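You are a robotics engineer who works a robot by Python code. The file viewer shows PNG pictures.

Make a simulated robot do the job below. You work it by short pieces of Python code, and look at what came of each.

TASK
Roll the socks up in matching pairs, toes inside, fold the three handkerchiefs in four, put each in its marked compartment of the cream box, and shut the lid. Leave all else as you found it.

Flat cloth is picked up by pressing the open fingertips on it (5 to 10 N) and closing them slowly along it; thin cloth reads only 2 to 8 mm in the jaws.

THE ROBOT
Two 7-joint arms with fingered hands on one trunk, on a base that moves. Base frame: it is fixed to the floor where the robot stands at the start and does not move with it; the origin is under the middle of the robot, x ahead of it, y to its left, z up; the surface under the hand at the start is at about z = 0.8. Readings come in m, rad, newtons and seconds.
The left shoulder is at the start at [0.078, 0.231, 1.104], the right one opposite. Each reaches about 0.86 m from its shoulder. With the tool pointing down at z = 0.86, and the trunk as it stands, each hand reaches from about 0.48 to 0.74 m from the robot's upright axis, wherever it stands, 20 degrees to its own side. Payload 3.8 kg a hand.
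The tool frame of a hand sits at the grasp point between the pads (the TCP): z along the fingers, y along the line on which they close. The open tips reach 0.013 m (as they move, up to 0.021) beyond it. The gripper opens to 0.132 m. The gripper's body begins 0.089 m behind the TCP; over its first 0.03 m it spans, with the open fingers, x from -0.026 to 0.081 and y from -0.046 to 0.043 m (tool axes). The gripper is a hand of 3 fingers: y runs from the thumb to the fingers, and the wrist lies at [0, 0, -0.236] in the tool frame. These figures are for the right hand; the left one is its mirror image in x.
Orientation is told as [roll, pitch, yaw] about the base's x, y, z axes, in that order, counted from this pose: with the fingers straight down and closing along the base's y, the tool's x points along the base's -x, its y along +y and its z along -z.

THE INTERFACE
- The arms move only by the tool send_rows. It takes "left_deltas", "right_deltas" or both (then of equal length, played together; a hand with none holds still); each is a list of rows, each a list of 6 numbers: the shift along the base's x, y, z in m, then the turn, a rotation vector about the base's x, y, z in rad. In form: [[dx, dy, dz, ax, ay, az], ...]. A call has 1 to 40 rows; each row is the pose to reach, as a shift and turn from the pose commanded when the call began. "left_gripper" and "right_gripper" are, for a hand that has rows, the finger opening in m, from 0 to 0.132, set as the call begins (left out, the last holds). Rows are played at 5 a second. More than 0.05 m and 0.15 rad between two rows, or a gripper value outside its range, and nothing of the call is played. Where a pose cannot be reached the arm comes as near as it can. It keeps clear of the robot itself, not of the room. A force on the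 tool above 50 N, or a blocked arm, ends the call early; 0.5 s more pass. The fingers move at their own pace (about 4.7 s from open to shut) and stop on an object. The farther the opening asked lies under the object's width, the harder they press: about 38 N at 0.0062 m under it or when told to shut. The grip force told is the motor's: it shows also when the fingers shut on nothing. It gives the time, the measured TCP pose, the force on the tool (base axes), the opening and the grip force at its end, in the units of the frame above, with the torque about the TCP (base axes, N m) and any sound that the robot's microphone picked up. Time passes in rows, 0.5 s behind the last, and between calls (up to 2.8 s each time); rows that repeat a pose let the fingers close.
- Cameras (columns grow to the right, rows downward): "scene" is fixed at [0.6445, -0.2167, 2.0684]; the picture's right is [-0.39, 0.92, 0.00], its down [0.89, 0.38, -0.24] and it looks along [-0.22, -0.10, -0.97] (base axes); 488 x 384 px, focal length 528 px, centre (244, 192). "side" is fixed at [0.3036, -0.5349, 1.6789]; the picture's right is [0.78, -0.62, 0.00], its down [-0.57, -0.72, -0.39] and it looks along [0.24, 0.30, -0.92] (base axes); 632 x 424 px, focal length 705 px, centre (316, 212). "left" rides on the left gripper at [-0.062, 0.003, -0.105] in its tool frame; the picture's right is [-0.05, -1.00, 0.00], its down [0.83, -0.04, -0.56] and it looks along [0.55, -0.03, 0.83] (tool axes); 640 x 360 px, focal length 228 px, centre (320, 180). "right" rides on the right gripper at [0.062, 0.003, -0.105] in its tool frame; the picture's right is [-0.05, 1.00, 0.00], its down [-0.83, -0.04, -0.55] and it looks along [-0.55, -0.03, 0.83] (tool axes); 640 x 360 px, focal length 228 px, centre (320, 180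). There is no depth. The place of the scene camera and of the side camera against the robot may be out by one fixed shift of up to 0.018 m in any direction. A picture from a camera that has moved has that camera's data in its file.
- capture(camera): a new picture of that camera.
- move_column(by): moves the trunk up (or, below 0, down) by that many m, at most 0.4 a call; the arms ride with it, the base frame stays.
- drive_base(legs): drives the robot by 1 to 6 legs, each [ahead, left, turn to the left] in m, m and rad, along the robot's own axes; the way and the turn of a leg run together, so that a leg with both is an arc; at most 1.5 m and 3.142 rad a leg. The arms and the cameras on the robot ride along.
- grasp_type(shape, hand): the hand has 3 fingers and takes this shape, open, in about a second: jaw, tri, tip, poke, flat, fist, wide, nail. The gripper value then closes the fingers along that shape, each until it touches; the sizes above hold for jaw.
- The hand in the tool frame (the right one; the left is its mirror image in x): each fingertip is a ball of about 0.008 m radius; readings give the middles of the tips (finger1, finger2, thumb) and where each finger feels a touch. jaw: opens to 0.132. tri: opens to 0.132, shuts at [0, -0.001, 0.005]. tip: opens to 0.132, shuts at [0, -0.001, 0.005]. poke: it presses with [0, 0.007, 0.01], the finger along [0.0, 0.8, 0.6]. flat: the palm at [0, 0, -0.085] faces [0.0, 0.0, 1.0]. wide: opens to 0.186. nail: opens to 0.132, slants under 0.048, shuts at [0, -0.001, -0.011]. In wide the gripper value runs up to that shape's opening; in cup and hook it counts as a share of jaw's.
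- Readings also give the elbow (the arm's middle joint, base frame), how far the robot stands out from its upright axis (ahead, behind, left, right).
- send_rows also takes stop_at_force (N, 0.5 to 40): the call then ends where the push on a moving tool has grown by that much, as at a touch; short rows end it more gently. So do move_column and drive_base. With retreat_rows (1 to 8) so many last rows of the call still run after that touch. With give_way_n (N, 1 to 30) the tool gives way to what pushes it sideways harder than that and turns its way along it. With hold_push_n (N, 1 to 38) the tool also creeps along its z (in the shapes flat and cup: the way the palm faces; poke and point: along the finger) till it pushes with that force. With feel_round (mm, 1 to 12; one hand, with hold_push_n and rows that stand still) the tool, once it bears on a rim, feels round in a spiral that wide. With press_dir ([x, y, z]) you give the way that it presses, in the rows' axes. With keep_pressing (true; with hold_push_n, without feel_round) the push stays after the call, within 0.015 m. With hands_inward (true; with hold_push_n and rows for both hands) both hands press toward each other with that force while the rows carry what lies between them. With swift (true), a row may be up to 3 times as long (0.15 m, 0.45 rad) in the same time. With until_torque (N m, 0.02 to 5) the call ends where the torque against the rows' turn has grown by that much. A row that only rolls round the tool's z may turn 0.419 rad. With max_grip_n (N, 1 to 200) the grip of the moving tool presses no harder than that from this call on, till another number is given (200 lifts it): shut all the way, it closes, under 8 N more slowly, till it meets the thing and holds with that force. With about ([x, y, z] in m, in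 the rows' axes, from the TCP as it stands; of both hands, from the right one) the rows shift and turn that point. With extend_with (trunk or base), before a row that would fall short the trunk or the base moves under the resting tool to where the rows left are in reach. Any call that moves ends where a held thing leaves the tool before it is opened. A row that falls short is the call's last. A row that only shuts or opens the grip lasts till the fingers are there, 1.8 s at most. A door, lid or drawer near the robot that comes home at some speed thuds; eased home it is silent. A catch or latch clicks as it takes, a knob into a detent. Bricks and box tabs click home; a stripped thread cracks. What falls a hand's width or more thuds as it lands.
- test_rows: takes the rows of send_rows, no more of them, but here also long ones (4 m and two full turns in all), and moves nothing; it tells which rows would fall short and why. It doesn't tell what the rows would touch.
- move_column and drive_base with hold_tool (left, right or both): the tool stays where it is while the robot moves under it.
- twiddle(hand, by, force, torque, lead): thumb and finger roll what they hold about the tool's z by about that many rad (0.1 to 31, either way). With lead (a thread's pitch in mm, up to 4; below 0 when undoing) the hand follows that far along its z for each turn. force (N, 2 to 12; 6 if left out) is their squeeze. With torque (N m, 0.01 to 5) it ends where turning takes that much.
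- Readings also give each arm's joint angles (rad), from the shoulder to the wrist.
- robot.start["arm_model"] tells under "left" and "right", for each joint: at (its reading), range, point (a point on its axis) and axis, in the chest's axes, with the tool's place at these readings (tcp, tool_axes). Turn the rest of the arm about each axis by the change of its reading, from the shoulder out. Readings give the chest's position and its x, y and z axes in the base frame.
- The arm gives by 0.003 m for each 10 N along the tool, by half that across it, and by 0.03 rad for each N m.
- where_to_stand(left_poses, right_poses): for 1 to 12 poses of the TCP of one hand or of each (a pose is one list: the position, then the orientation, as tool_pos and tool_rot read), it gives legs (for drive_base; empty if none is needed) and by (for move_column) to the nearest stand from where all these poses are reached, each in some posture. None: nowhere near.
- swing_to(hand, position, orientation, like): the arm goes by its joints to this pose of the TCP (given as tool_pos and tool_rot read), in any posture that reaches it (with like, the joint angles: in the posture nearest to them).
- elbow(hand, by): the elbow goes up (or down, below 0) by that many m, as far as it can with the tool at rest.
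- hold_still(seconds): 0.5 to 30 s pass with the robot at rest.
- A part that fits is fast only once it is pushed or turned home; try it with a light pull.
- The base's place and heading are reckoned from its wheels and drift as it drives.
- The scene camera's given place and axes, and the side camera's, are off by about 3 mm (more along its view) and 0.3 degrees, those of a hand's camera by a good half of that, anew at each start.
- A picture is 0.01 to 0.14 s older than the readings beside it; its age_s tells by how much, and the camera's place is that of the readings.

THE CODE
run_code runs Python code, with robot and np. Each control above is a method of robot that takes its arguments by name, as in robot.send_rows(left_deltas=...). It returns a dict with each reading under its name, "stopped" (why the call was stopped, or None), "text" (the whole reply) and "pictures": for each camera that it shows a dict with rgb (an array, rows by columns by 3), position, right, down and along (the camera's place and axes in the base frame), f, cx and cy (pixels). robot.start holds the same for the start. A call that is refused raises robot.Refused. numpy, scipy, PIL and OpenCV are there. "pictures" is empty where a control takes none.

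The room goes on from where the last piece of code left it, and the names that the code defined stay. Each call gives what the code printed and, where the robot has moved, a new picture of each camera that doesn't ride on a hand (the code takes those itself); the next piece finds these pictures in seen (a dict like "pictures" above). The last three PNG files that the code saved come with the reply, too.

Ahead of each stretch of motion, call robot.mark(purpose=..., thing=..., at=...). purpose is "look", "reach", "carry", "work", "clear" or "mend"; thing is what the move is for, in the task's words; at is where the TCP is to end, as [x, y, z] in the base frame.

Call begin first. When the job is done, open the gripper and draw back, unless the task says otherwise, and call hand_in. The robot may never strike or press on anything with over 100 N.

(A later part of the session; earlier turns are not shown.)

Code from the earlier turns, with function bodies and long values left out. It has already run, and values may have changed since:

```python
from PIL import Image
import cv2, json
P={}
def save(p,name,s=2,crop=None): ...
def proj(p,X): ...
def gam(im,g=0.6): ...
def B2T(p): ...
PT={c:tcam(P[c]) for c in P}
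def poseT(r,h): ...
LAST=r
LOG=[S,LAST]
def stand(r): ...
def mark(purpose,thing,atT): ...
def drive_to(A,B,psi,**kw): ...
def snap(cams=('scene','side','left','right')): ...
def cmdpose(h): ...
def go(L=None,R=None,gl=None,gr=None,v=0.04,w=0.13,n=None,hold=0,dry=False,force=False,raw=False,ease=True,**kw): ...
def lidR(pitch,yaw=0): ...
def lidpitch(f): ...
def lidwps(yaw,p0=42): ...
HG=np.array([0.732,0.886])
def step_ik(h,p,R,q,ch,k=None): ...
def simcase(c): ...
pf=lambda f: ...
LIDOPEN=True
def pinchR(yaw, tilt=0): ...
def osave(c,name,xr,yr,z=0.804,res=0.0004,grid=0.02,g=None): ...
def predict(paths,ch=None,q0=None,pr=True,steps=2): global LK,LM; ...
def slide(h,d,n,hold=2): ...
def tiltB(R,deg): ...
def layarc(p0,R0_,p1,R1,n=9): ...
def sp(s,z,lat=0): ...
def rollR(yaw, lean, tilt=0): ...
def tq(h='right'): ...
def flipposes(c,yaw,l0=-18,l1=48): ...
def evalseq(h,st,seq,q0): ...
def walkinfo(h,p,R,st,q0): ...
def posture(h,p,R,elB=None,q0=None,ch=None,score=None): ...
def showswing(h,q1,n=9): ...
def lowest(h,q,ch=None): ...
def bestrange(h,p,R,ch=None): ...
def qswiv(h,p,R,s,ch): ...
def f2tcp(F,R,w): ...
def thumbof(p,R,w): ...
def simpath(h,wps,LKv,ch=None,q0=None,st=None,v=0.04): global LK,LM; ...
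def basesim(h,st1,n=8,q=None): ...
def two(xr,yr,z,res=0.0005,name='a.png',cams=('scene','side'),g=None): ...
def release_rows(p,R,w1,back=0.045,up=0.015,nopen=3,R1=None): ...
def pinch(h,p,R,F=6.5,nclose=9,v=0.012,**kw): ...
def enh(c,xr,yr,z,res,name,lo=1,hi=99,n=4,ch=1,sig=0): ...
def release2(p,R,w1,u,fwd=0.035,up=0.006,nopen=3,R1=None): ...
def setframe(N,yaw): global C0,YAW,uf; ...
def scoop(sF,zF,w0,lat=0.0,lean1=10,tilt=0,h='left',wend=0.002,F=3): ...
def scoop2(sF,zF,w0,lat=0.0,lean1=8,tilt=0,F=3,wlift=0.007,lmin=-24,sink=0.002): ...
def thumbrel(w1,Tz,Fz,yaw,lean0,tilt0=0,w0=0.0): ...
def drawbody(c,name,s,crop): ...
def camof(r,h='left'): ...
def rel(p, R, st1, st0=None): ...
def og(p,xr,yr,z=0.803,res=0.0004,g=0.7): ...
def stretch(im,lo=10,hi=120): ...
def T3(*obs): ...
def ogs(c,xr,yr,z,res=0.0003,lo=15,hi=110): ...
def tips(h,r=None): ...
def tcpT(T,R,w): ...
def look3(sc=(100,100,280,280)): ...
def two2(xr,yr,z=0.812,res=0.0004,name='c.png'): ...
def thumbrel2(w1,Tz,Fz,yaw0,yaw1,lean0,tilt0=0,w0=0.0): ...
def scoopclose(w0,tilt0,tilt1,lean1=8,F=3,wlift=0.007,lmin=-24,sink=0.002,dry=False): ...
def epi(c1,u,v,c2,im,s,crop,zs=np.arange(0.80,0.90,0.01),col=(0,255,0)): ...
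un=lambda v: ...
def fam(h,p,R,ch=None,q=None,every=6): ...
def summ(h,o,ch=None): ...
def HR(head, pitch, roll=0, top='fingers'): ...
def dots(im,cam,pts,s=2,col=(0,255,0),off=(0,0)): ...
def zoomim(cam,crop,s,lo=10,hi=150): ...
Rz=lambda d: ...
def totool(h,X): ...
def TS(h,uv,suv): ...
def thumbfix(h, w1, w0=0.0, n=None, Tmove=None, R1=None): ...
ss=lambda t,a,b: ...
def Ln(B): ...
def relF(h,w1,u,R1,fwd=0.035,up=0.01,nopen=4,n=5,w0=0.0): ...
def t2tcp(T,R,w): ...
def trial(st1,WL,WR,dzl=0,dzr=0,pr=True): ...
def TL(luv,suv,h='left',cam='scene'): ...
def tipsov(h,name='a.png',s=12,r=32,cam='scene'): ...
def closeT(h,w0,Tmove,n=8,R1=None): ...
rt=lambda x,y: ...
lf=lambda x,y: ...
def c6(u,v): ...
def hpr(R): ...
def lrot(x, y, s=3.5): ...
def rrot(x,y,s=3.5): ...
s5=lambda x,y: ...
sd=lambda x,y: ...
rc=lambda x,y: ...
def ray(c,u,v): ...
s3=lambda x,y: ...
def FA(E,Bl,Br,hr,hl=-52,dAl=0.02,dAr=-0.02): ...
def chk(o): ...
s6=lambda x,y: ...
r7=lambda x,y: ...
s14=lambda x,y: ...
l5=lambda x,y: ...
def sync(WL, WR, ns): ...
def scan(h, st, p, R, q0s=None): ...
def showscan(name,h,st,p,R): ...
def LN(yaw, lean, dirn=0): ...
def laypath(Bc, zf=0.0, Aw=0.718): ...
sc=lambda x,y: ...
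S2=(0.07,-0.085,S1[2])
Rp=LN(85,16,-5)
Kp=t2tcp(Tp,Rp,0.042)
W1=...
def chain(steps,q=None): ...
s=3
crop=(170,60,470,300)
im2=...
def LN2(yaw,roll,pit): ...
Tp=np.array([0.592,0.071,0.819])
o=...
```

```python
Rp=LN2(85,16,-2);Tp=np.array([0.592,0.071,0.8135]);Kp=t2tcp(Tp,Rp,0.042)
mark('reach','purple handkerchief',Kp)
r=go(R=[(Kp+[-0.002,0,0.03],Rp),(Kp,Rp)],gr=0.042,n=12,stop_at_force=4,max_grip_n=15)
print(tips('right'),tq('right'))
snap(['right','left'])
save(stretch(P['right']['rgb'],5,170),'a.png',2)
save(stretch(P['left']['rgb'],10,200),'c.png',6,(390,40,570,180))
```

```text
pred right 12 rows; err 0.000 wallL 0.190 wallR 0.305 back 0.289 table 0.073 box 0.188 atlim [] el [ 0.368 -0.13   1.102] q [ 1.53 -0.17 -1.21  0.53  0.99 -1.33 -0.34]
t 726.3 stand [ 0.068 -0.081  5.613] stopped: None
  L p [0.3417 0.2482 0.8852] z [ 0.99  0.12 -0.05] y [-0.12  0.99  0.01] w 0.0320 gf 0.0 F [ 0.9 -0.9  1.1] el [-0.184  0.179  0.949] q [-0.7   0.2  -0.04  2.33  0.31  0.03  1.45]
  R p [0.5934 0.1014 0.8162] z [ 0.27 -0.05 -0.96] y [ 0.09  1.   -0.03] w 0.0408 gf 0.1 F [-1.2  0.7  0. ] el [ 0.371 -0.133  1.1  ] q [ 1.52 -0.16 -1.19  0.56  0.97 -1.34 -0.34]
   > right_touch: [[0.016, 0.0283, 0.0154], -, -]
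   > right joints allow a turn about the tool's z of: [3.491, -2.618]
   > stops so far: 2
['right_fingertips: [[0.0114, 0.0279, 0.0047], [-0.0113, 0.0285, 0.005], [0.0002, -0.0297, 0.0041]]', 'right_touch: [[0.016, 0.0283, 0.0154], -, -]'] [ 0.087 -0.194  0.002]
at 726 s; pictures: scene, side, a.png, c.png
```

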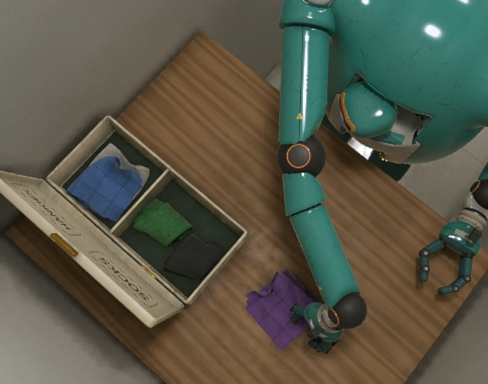

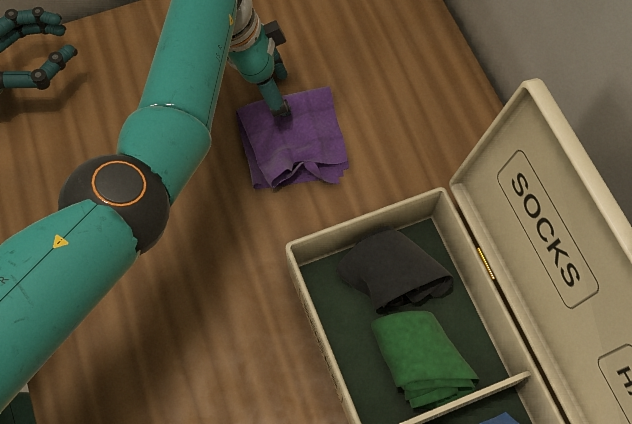

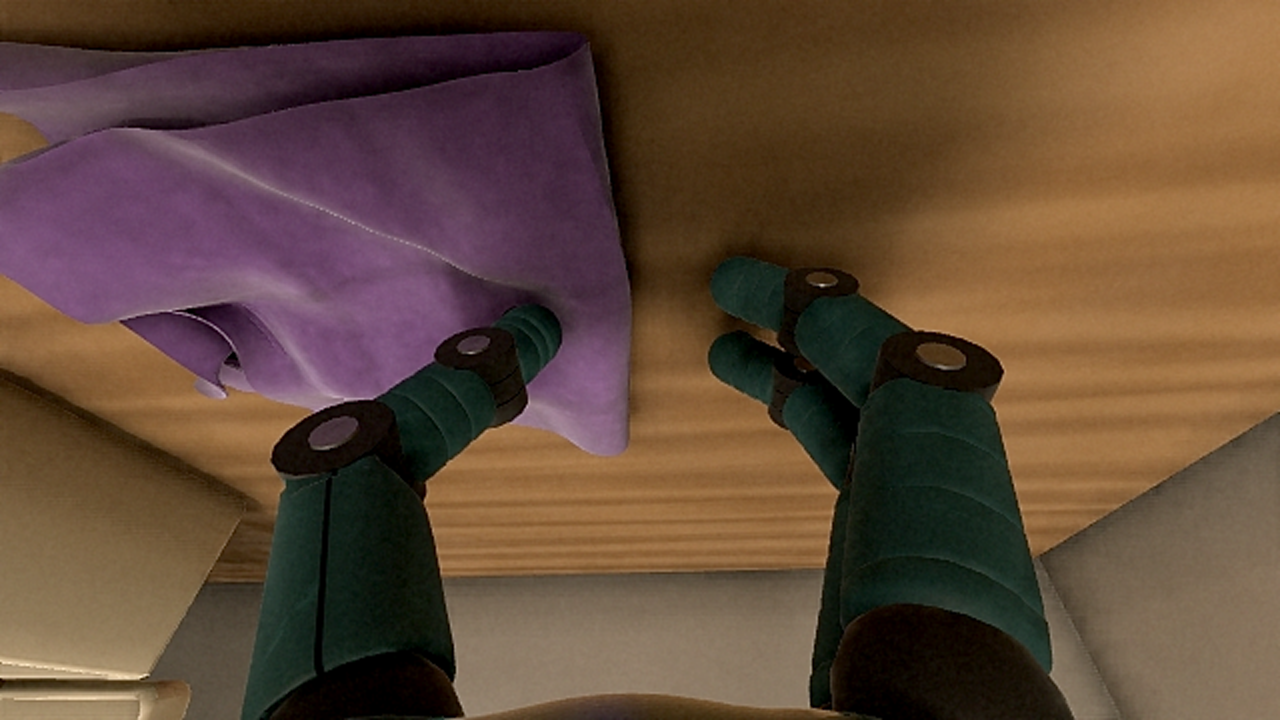

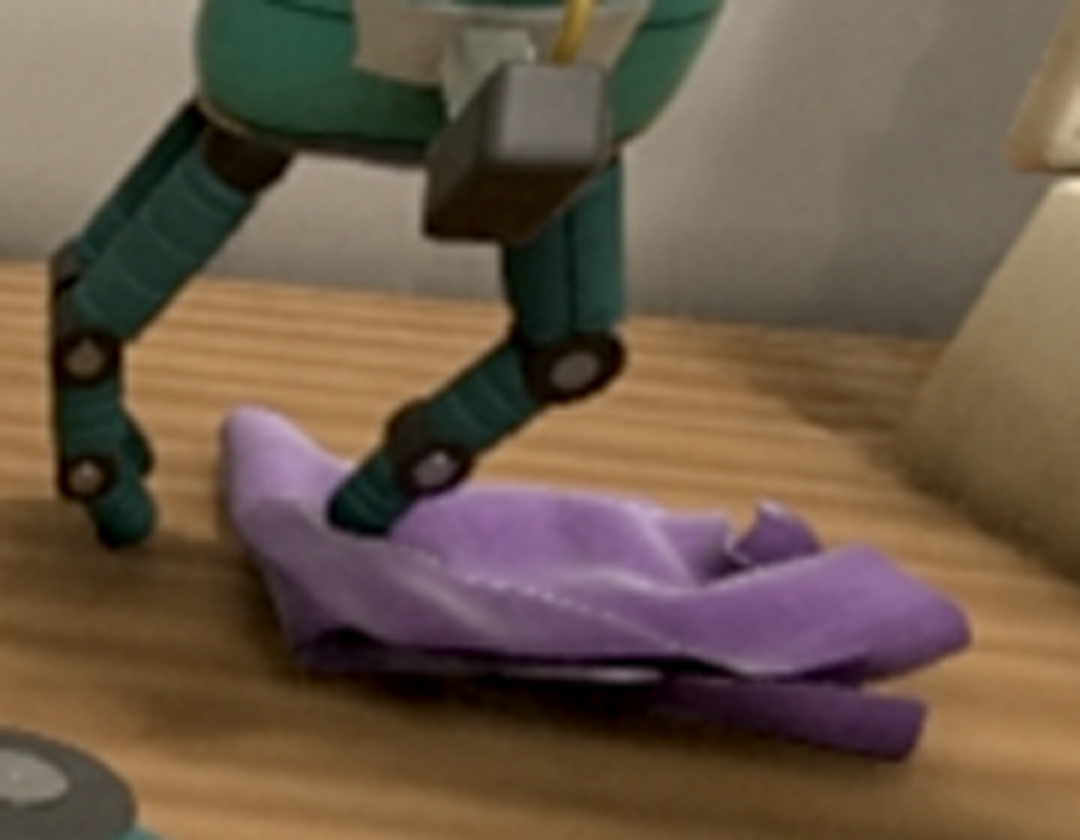

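```python
p,R=cmdpose('right');F1=p+R@np.array([0.0114,0.028,0.005])
R2=LN2(85,15,1.0);K2=F1-R2@np.array([0.0114,0.028,0.005])
print(K2,thumbof(K2,R2,0.041))
r=go(R=[(K2,R2)],n=4,hold_push_n=4,force=True)
print(tips('right'),tq('right'));p,R=poseT(LAST,'right');print('thumb',thumbof(p,R,0.041))
snap(['right','left'])
save(stretch(P['right']['rgb'],5,170),'a.png',2)
save(stretch(P['left']['rgb'],10,200),'c.png',6,(390,40,570,180))
```

```text
[0.5935484  0.10098396 0.81466451] [0.59208175 0.07157336 0.81029243]
 pred right 4 rows; err 0.000 wallL 0.193 wallR 0.311 back 0.288 table 0.072 box 0.174 atlim [] el [ 0.38  -0.15   1.094] q [ 1.49 -0.1  -1.18  0.65  0.97 -1.33 -0.31]
t 727.6 stand [ 0.068 -0.081  5.613] stopped: None
  L p [0.3414 0.2481 0.8851] z [ 0.99  0.12 -0.05] y [-0.12  0.99  0.01] w 0.0320 gf 0.1 F [ 0.8 -0.7  1.1] el [-0.184  0.179  0.949] q [-0.7   0.2  -0.04  2.33  0.31  0.03  1.45]
  R p [0.5944 0.1005 0.8143] z [ 0.26 -0.01 -0.97] y [0.09 1.   0.01] w 0.0415 gf 0.0 F [-2.1  0.2  2.8] el [ 0.378 -0.148  1.095] q [ 1.5  -0.11 -1.18  0.63  0.97 -1.32 -0.32]
   > right_touch: [[0.0155, 0.0285, 0.0134], -, -]
   > right joints allow a turn about the tool's z of: [3.491, -2.618]
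   > stops so far: 2
['right_fingertips: [[0.0114, 0.0279, 0.0047], [-0.0113, 0.0285, 0.005], [0.0002, -0.0297, 0.0041]]', 'right_touch: [[0.0155, 0.0285, 0.0134], -, -]'] [-0.016 -0.167 -0.008]
thumb [0.59295515 0.07111375 0.81009714]
at 728 s; pictures: scene, side, a.png, c.png
```

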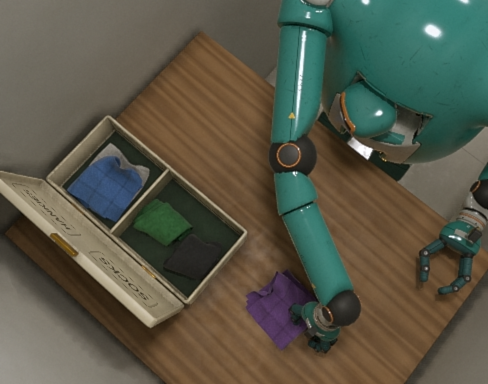

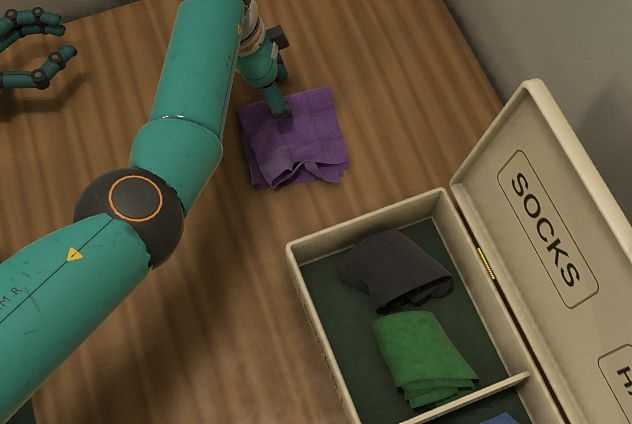

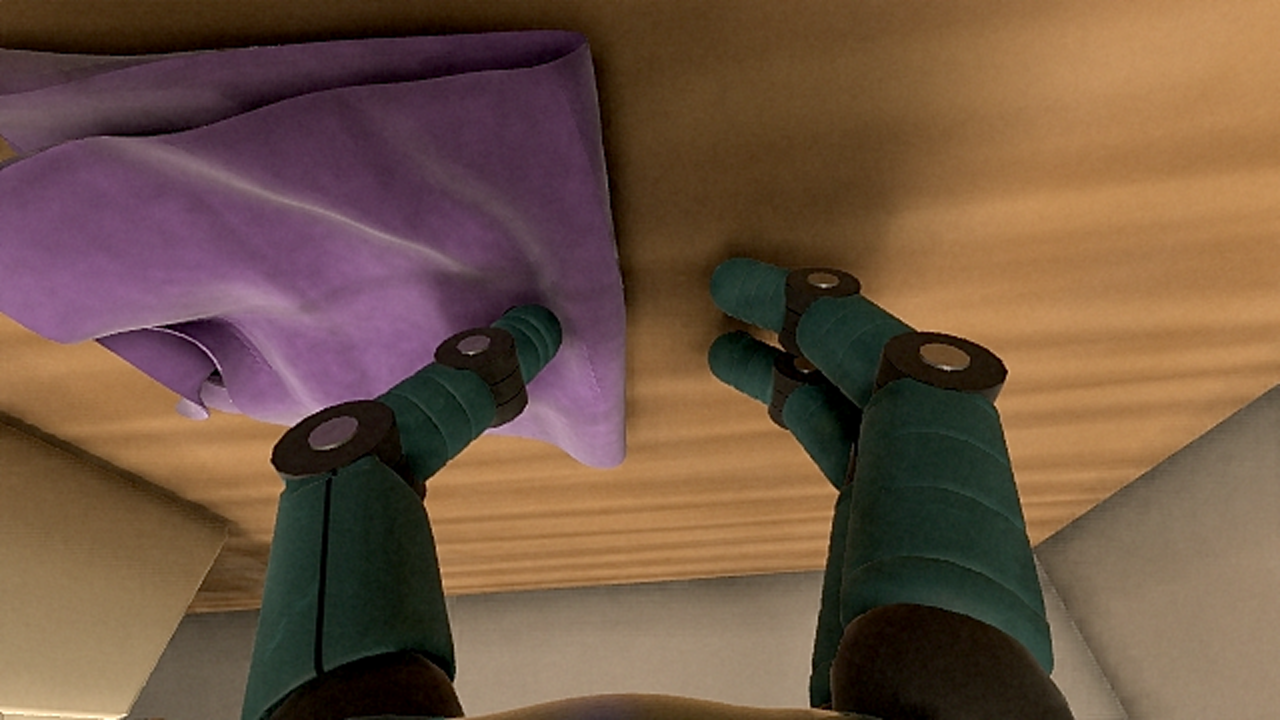

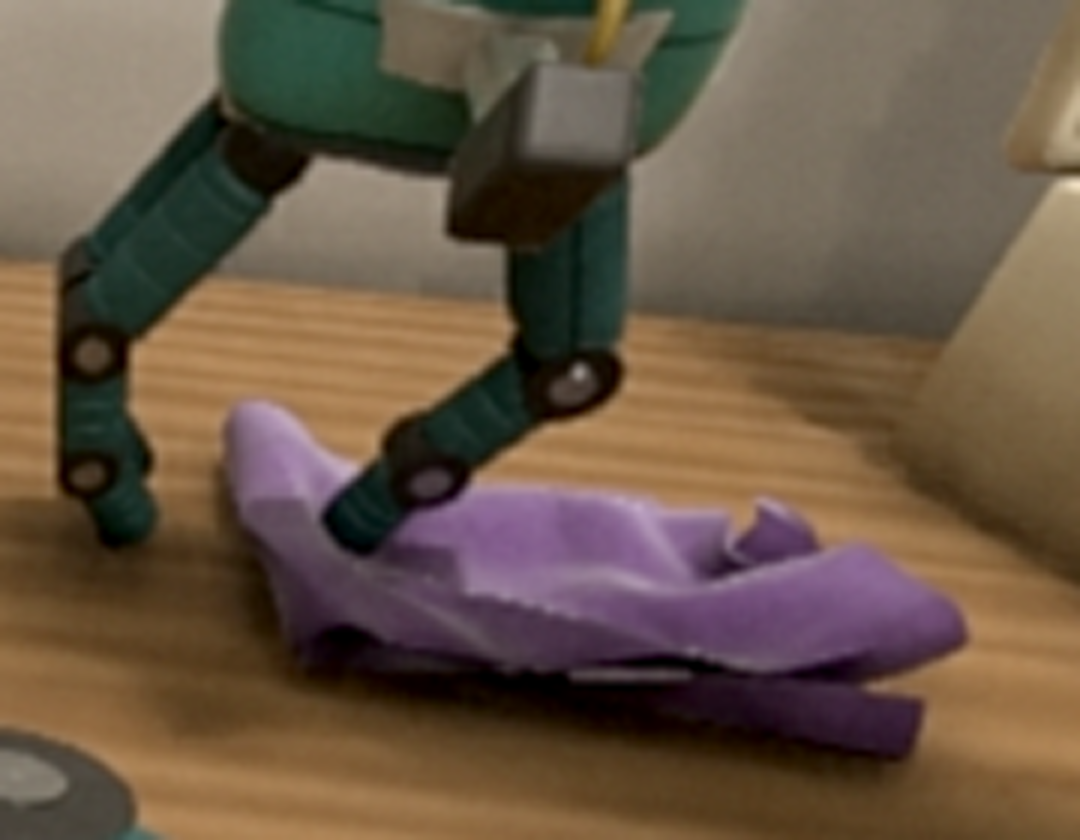

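```python
rows=closeT('right',0.0415,lambda t:[0,0,0.0],n=10,R1=LN2(85,13,0))
r=go(R=rows,raw=True,gr=0.0,hold_push_n=3.5,max_grip_n=15,force=True)
print(tips('right'),tq('right'))
snap(['right','left'])
save(stretch(P['right']['rgb'],5,170),'a.png',2)
save(stretch(P['left']['rgb'],10,200),'c.png',6,(390,40,570,180))
save(gam(P['side']['rgb'],0.7) if False else gam(robot.capture(camera='side')['pictures']['side']['rgb'],0.7),'b.png',6,(220,60,370,205))
```

```text
pred right 10 rows; err 0.000 wallL 0.204 wallR 0.300 back 0.285 table 0.070 box 0.159 atlim [] el [ 0.39  -0.171  1.09 ] q [ 1.46 -0.03 -1.18  0.74  0.99 -1.37 -0.31]
t 730.1 stand [ 0.068 -0.081  5.613] stopped: None
  L p [0.3415 0.2482 0.8849] z [ 0.99  0.12 -0.05] y [-0.12  0.99  0.01] w 0.0320 gf 0.1 F [ 0.5 -0.8  1. ] el [-0.184  0.179  0.949] q [-0.7   0.2  -0.04  2.33  0.31  0.03  1.45]
  R p [0.5923 0.0817 0.8163] z [ 0.22 -0.01 -0.98] y [0.09 1.   0.01] w 0.0000 gf 12.7 F [-0.7  1.3  3.6] el [ 0.392 -0.171  1.091] q [ 1.46 -0.03 -1.16  0.75  0.99 -1.38 -0.31]
   > right_touch: [[0.0153, 0.0063, 0.0158], -, -]
   > right joints allow a turn about the tool's z of: [3.491, -2.618]
   > stops so far: 2
['right_fingertips: [[0.0121, 0.0079, 0.0075], [-0.0119, 0.006, 0.0069], [-0.0004, -0.0081, 0.0045]]', 'right_touch: [[0.0153, 0.0063, 0.0158], -, -]'] [ 0.014 -0.156  0.005]
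at 730 s; pictures: scene, side, a.png, c.png, b.png
```

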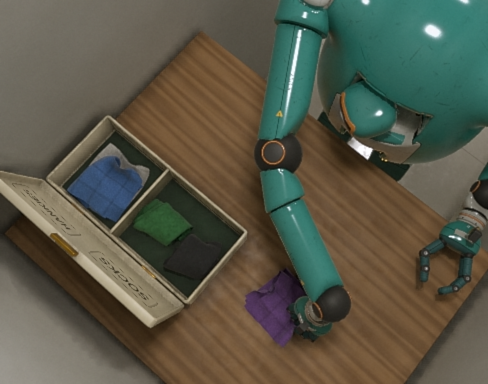

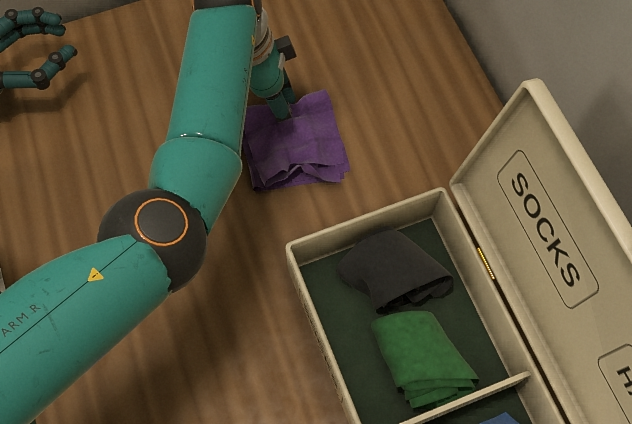

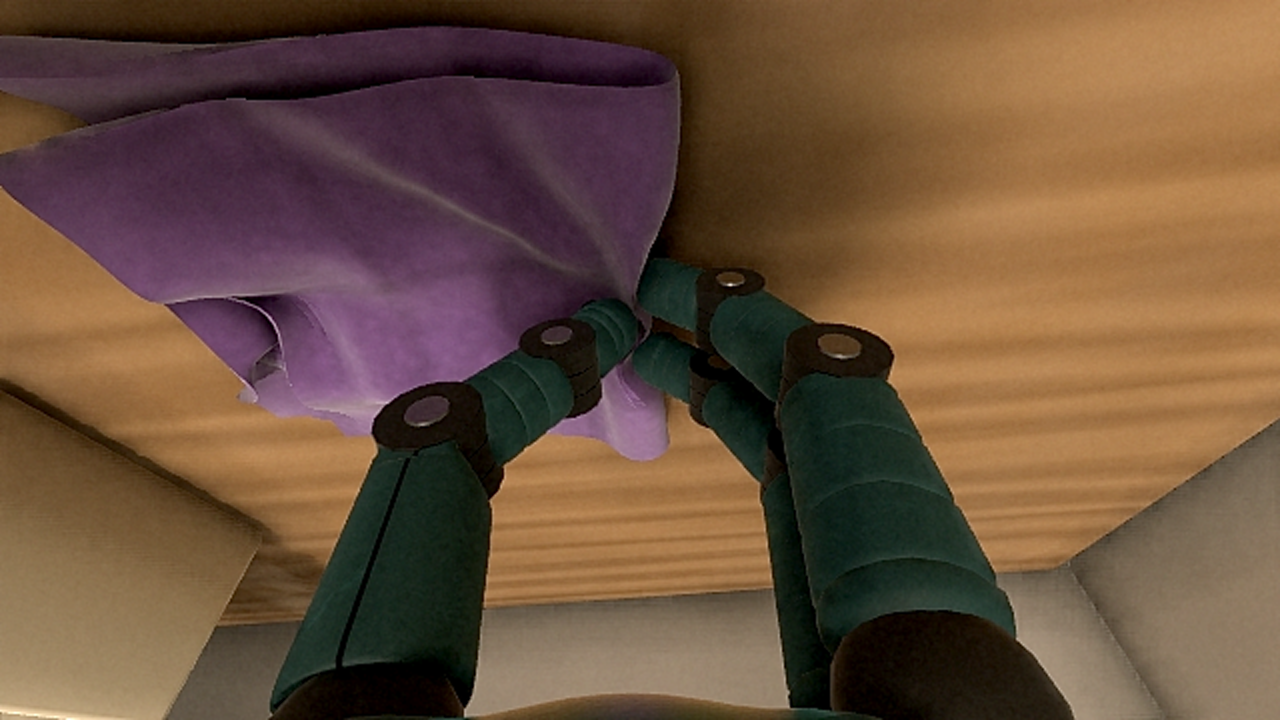

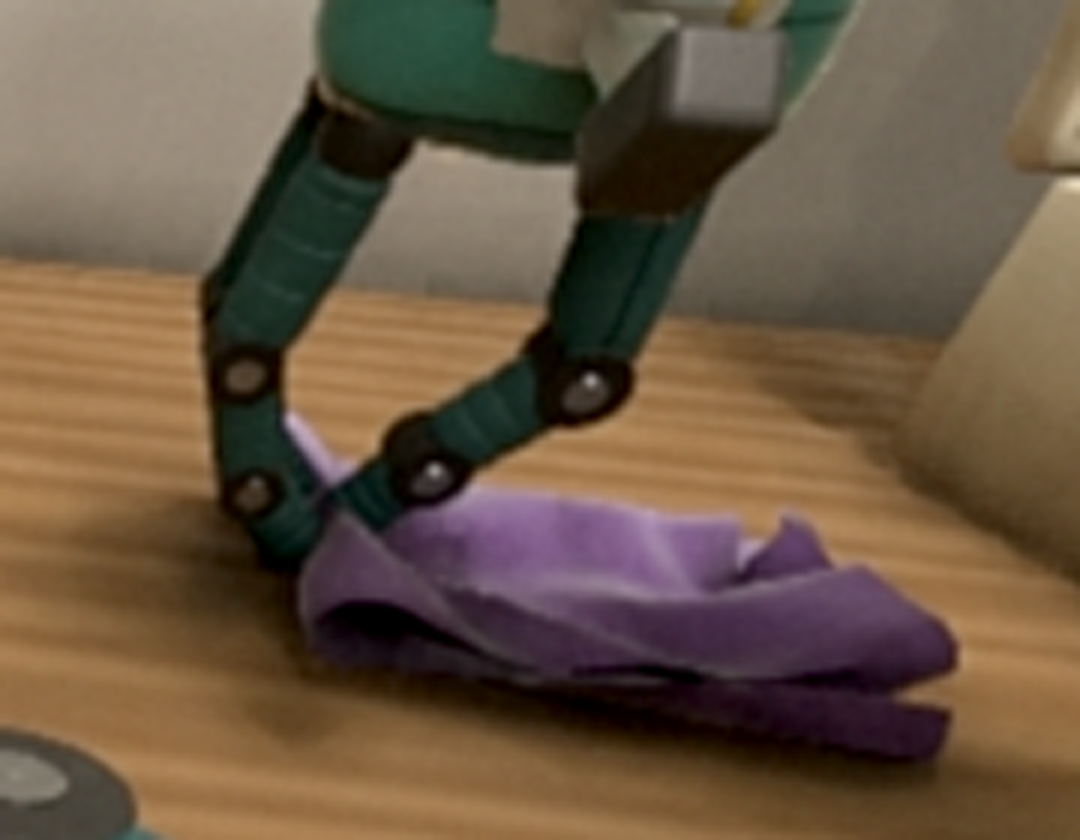

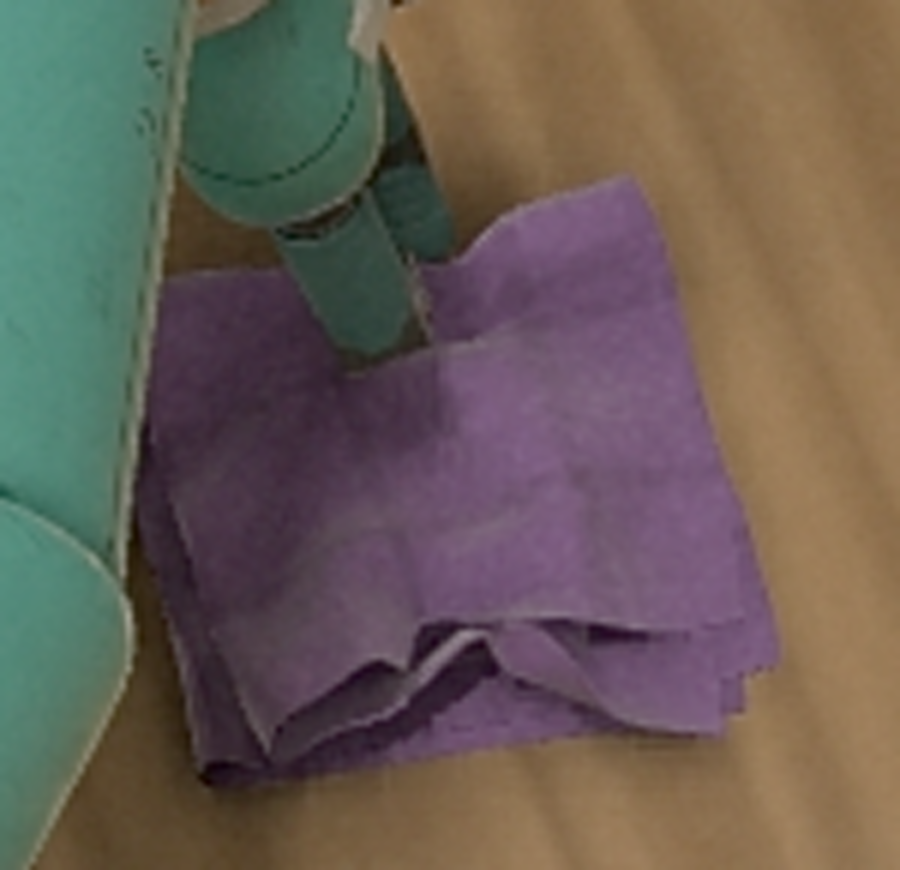

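```python
mark('carry','purple handkerchief',[0.59,-0.473,0.846])
Wl=[(np.array([0.592,0.074,0.858]),LN2(85,9,3)),(np.array([0.591,0.048,0.912]),LN2(85,4,8)),(np.array([0.589,0.015,0.955]),LN2(82,1,15)),(np.array([0.587,-0.005,0.99]),LN2(76,0,24))]
ok,o=simpath('right',Wl,0.0);print(ok,summ('right',o))
r=go(R=Wl,v=0.018,w=0.08)
print(tips('right'),tq('right'))
snap(['right','left','side'])
save(stretch(P['right']['rgb'],5,170),'a.png',2)
save(stretch(P['left']['rgb'],10,200),'c.png',4,(380,0,640,200))
save(gam(P['side']['rgb'],0.7),'b.png',4,(180,20,420,240))
```

```text
True err 0.0002 elB -0.347..-0.182 sw 61 q2min 0.01 q4 0.81..1.49 q6 -1.57..-1.41 q7 -0.33..-0.14 qend [ 1.34  0.51 -0.77  1.49  1.28 -1.53 -0.14]
 pred right 13 rows; err 0.000 wallL 0.225 wallR 0.188 back 0.269 table 0.081 box 0.134 atlim [] el [ 0.431 -0.347  1.107] q [ 1.34  0.51 -0.77  1.49  1.28 -1.53 -0.14]
t 733.3 stand [ 0.068 -0.081  5.613] stopped: None
  L p [0.3417 0.2482 0.8852] z [ 0.99  0.12 -0.05] y [-0.12  0.99  0.01] w 0.0320 gf 0.1 F [ 0.6 -0.7  1. ] el [-0.184  0.179  0.949] q [-0.7   0.2  -0.04  2.33  0.31  0.03  1.45]
  R p [ 0.5871 -0.0047  0.9901] z [ 0.1   0.39 -0.92] y [0.22 0.89 0.4 ] w 0.0000 gf 7.2 F [-0.4  0.3 -0.7] el [ 0.433 -0.346  1.108] q [ 1.35  0.51 -0.77  1.49  1.28 -1.53 -0.13]
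   > right joints allow a turn about the tool's z of: [3.491, -2.793]
   > stops so far: 2
['right_fingertips: [[0.0123, 0.0071, 0.0063], [-0.0118, 0.0045, 0.0068], [0.0, -0.0063, 0.0054]]'] [ 0.007 -0.095  0.002]
at 734 s; pictures: scene, side, a.png, c.png, b.png
```

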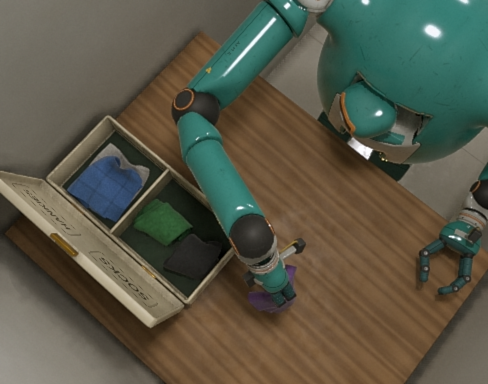

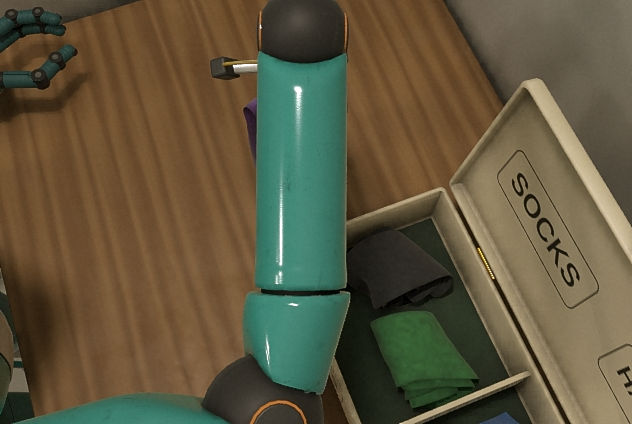

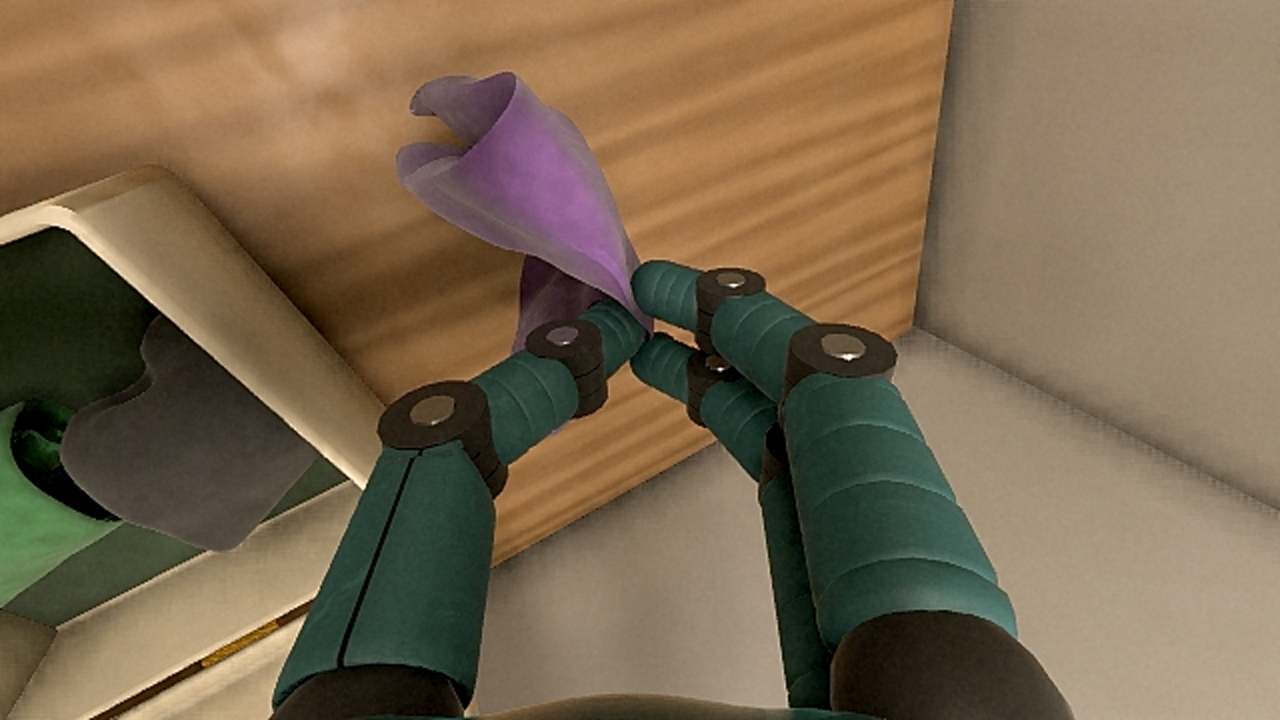

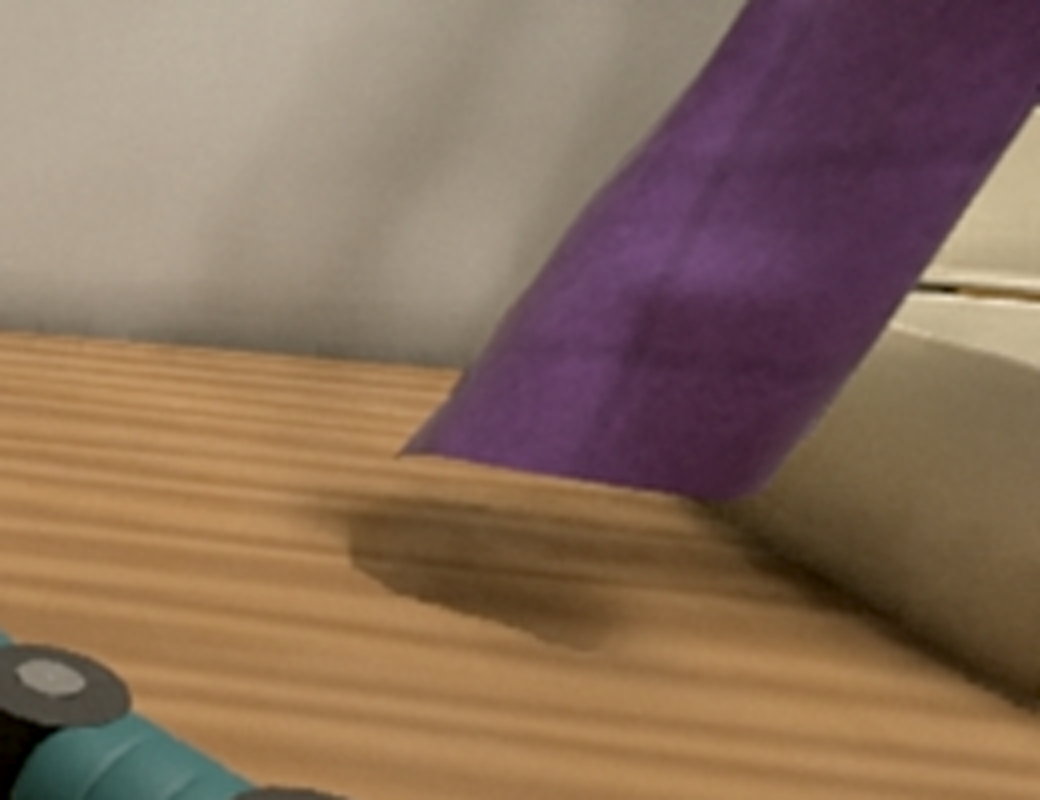

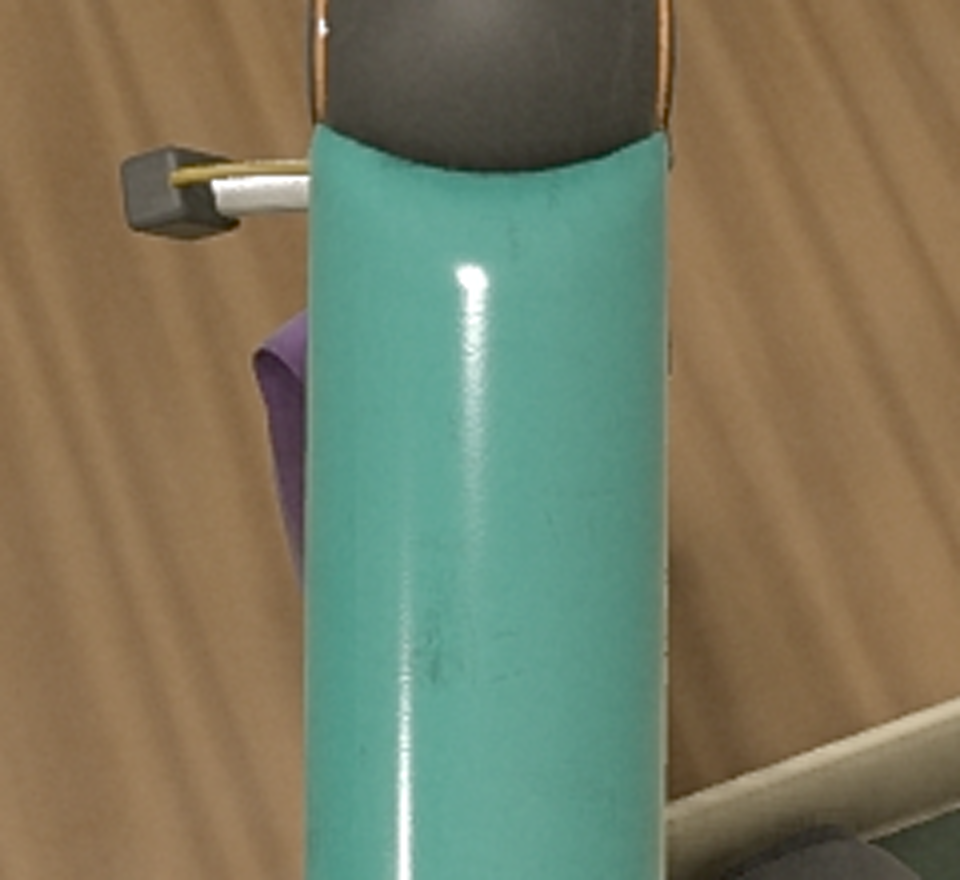

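```python
snap(['left','scene'])
save(stretch(P['left']['rgb'],10,200),'a.png',2)
save(gam(P['scene']['rgb'],0.7),'b.png',8,(220,230,330,330))
for l in LOG:
    p,R=poseT(l,'right')
    if p[2]>0.86 and abs(p[1]+0.36)<0.03 and p[0]>0.45 and l['t']<200:
        print(l['t'],np.round(stand(l),3),p.round(4),hpr(R),'w',l['right_width'],'F',B2T(l['right_wrist_force']).round(1),'el',B2T(l['right_elbow']).round(3),np.round(l['right_joint angles'],2),l['stopped'])
print(HG,LIDOPEN, hpr(lidR(30)),hpr(lidR(0)))
```

```text
21.6 [ 0.046 -0.089  5.441] [ 0.7995 -0.3854  1.1018] (-11, 79, -47) w 0.1319 F [-1.8  0.3 -0.5] el [ 0.334 -0.488  1.043] [ 0.92  0.8  -0.36  1.56  0.   -1.03  0.11] None
25.1 [ 0.046 -0.089  5.441] [ 0.5528 -0.3547  0.9967] (9, 52, 0) w 0.0292 F [-1.2  0.1 -0.3] el [ 0.191 -0.538  0.954] [ 0.34  0.76  0.08  2.35  0.57 -1.51  0.48] stopped in row 16 (right hand): the arm was blocked; the commanded pose is now the measured one
26.1 [ 0.046 -0.089  5.441] [ 0.5525 -0.3553  0.997 ] (9, 52, 0) w 0.0292 F [-1.1  0.3 -0.3] el [ 0.196 -0.496  0.924] [ 0.36  0.6   0.16  2.35  0.52 -1.61  0.34] None
28.2 [ 0.046 -0.089  5.441] [ 0.5219 -0.3599  0.901 ] (4, 48, 0) w 0.036 F [-2.2  0.1 -1.6] el [ 0.122 -0.484  0.895] [ 0.13  0.51  0.05  2.34  0.32 -1.45  0.36] None
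31.2 [ 0.046 -0.089  5.441] [ 0.6297 -0.3613  1.0985] (1, 48, 0) w 0.035 F [-1.5  0.3 -0.5] el [ 0.314 -0.509  1.035] [ 0.83  0.82  0.    2.04  0.64 -1.79  0.55] None
33.5 [ 0.046 -0.089  5.441] [ 0.7409 -0.36    1.1185] (1, 34, 0) w 0.0129 F [-0.9  0.1 -0.1] el [ 0.389 -0.444  1.128] [ 1.26  0.75 -0.17  1.29  0.66 -1.75  0.33] None
[0.732 0.886] True (0, 60, 0) (0, 90, 0)
at 734 s; pictures: a.png, b.png
```

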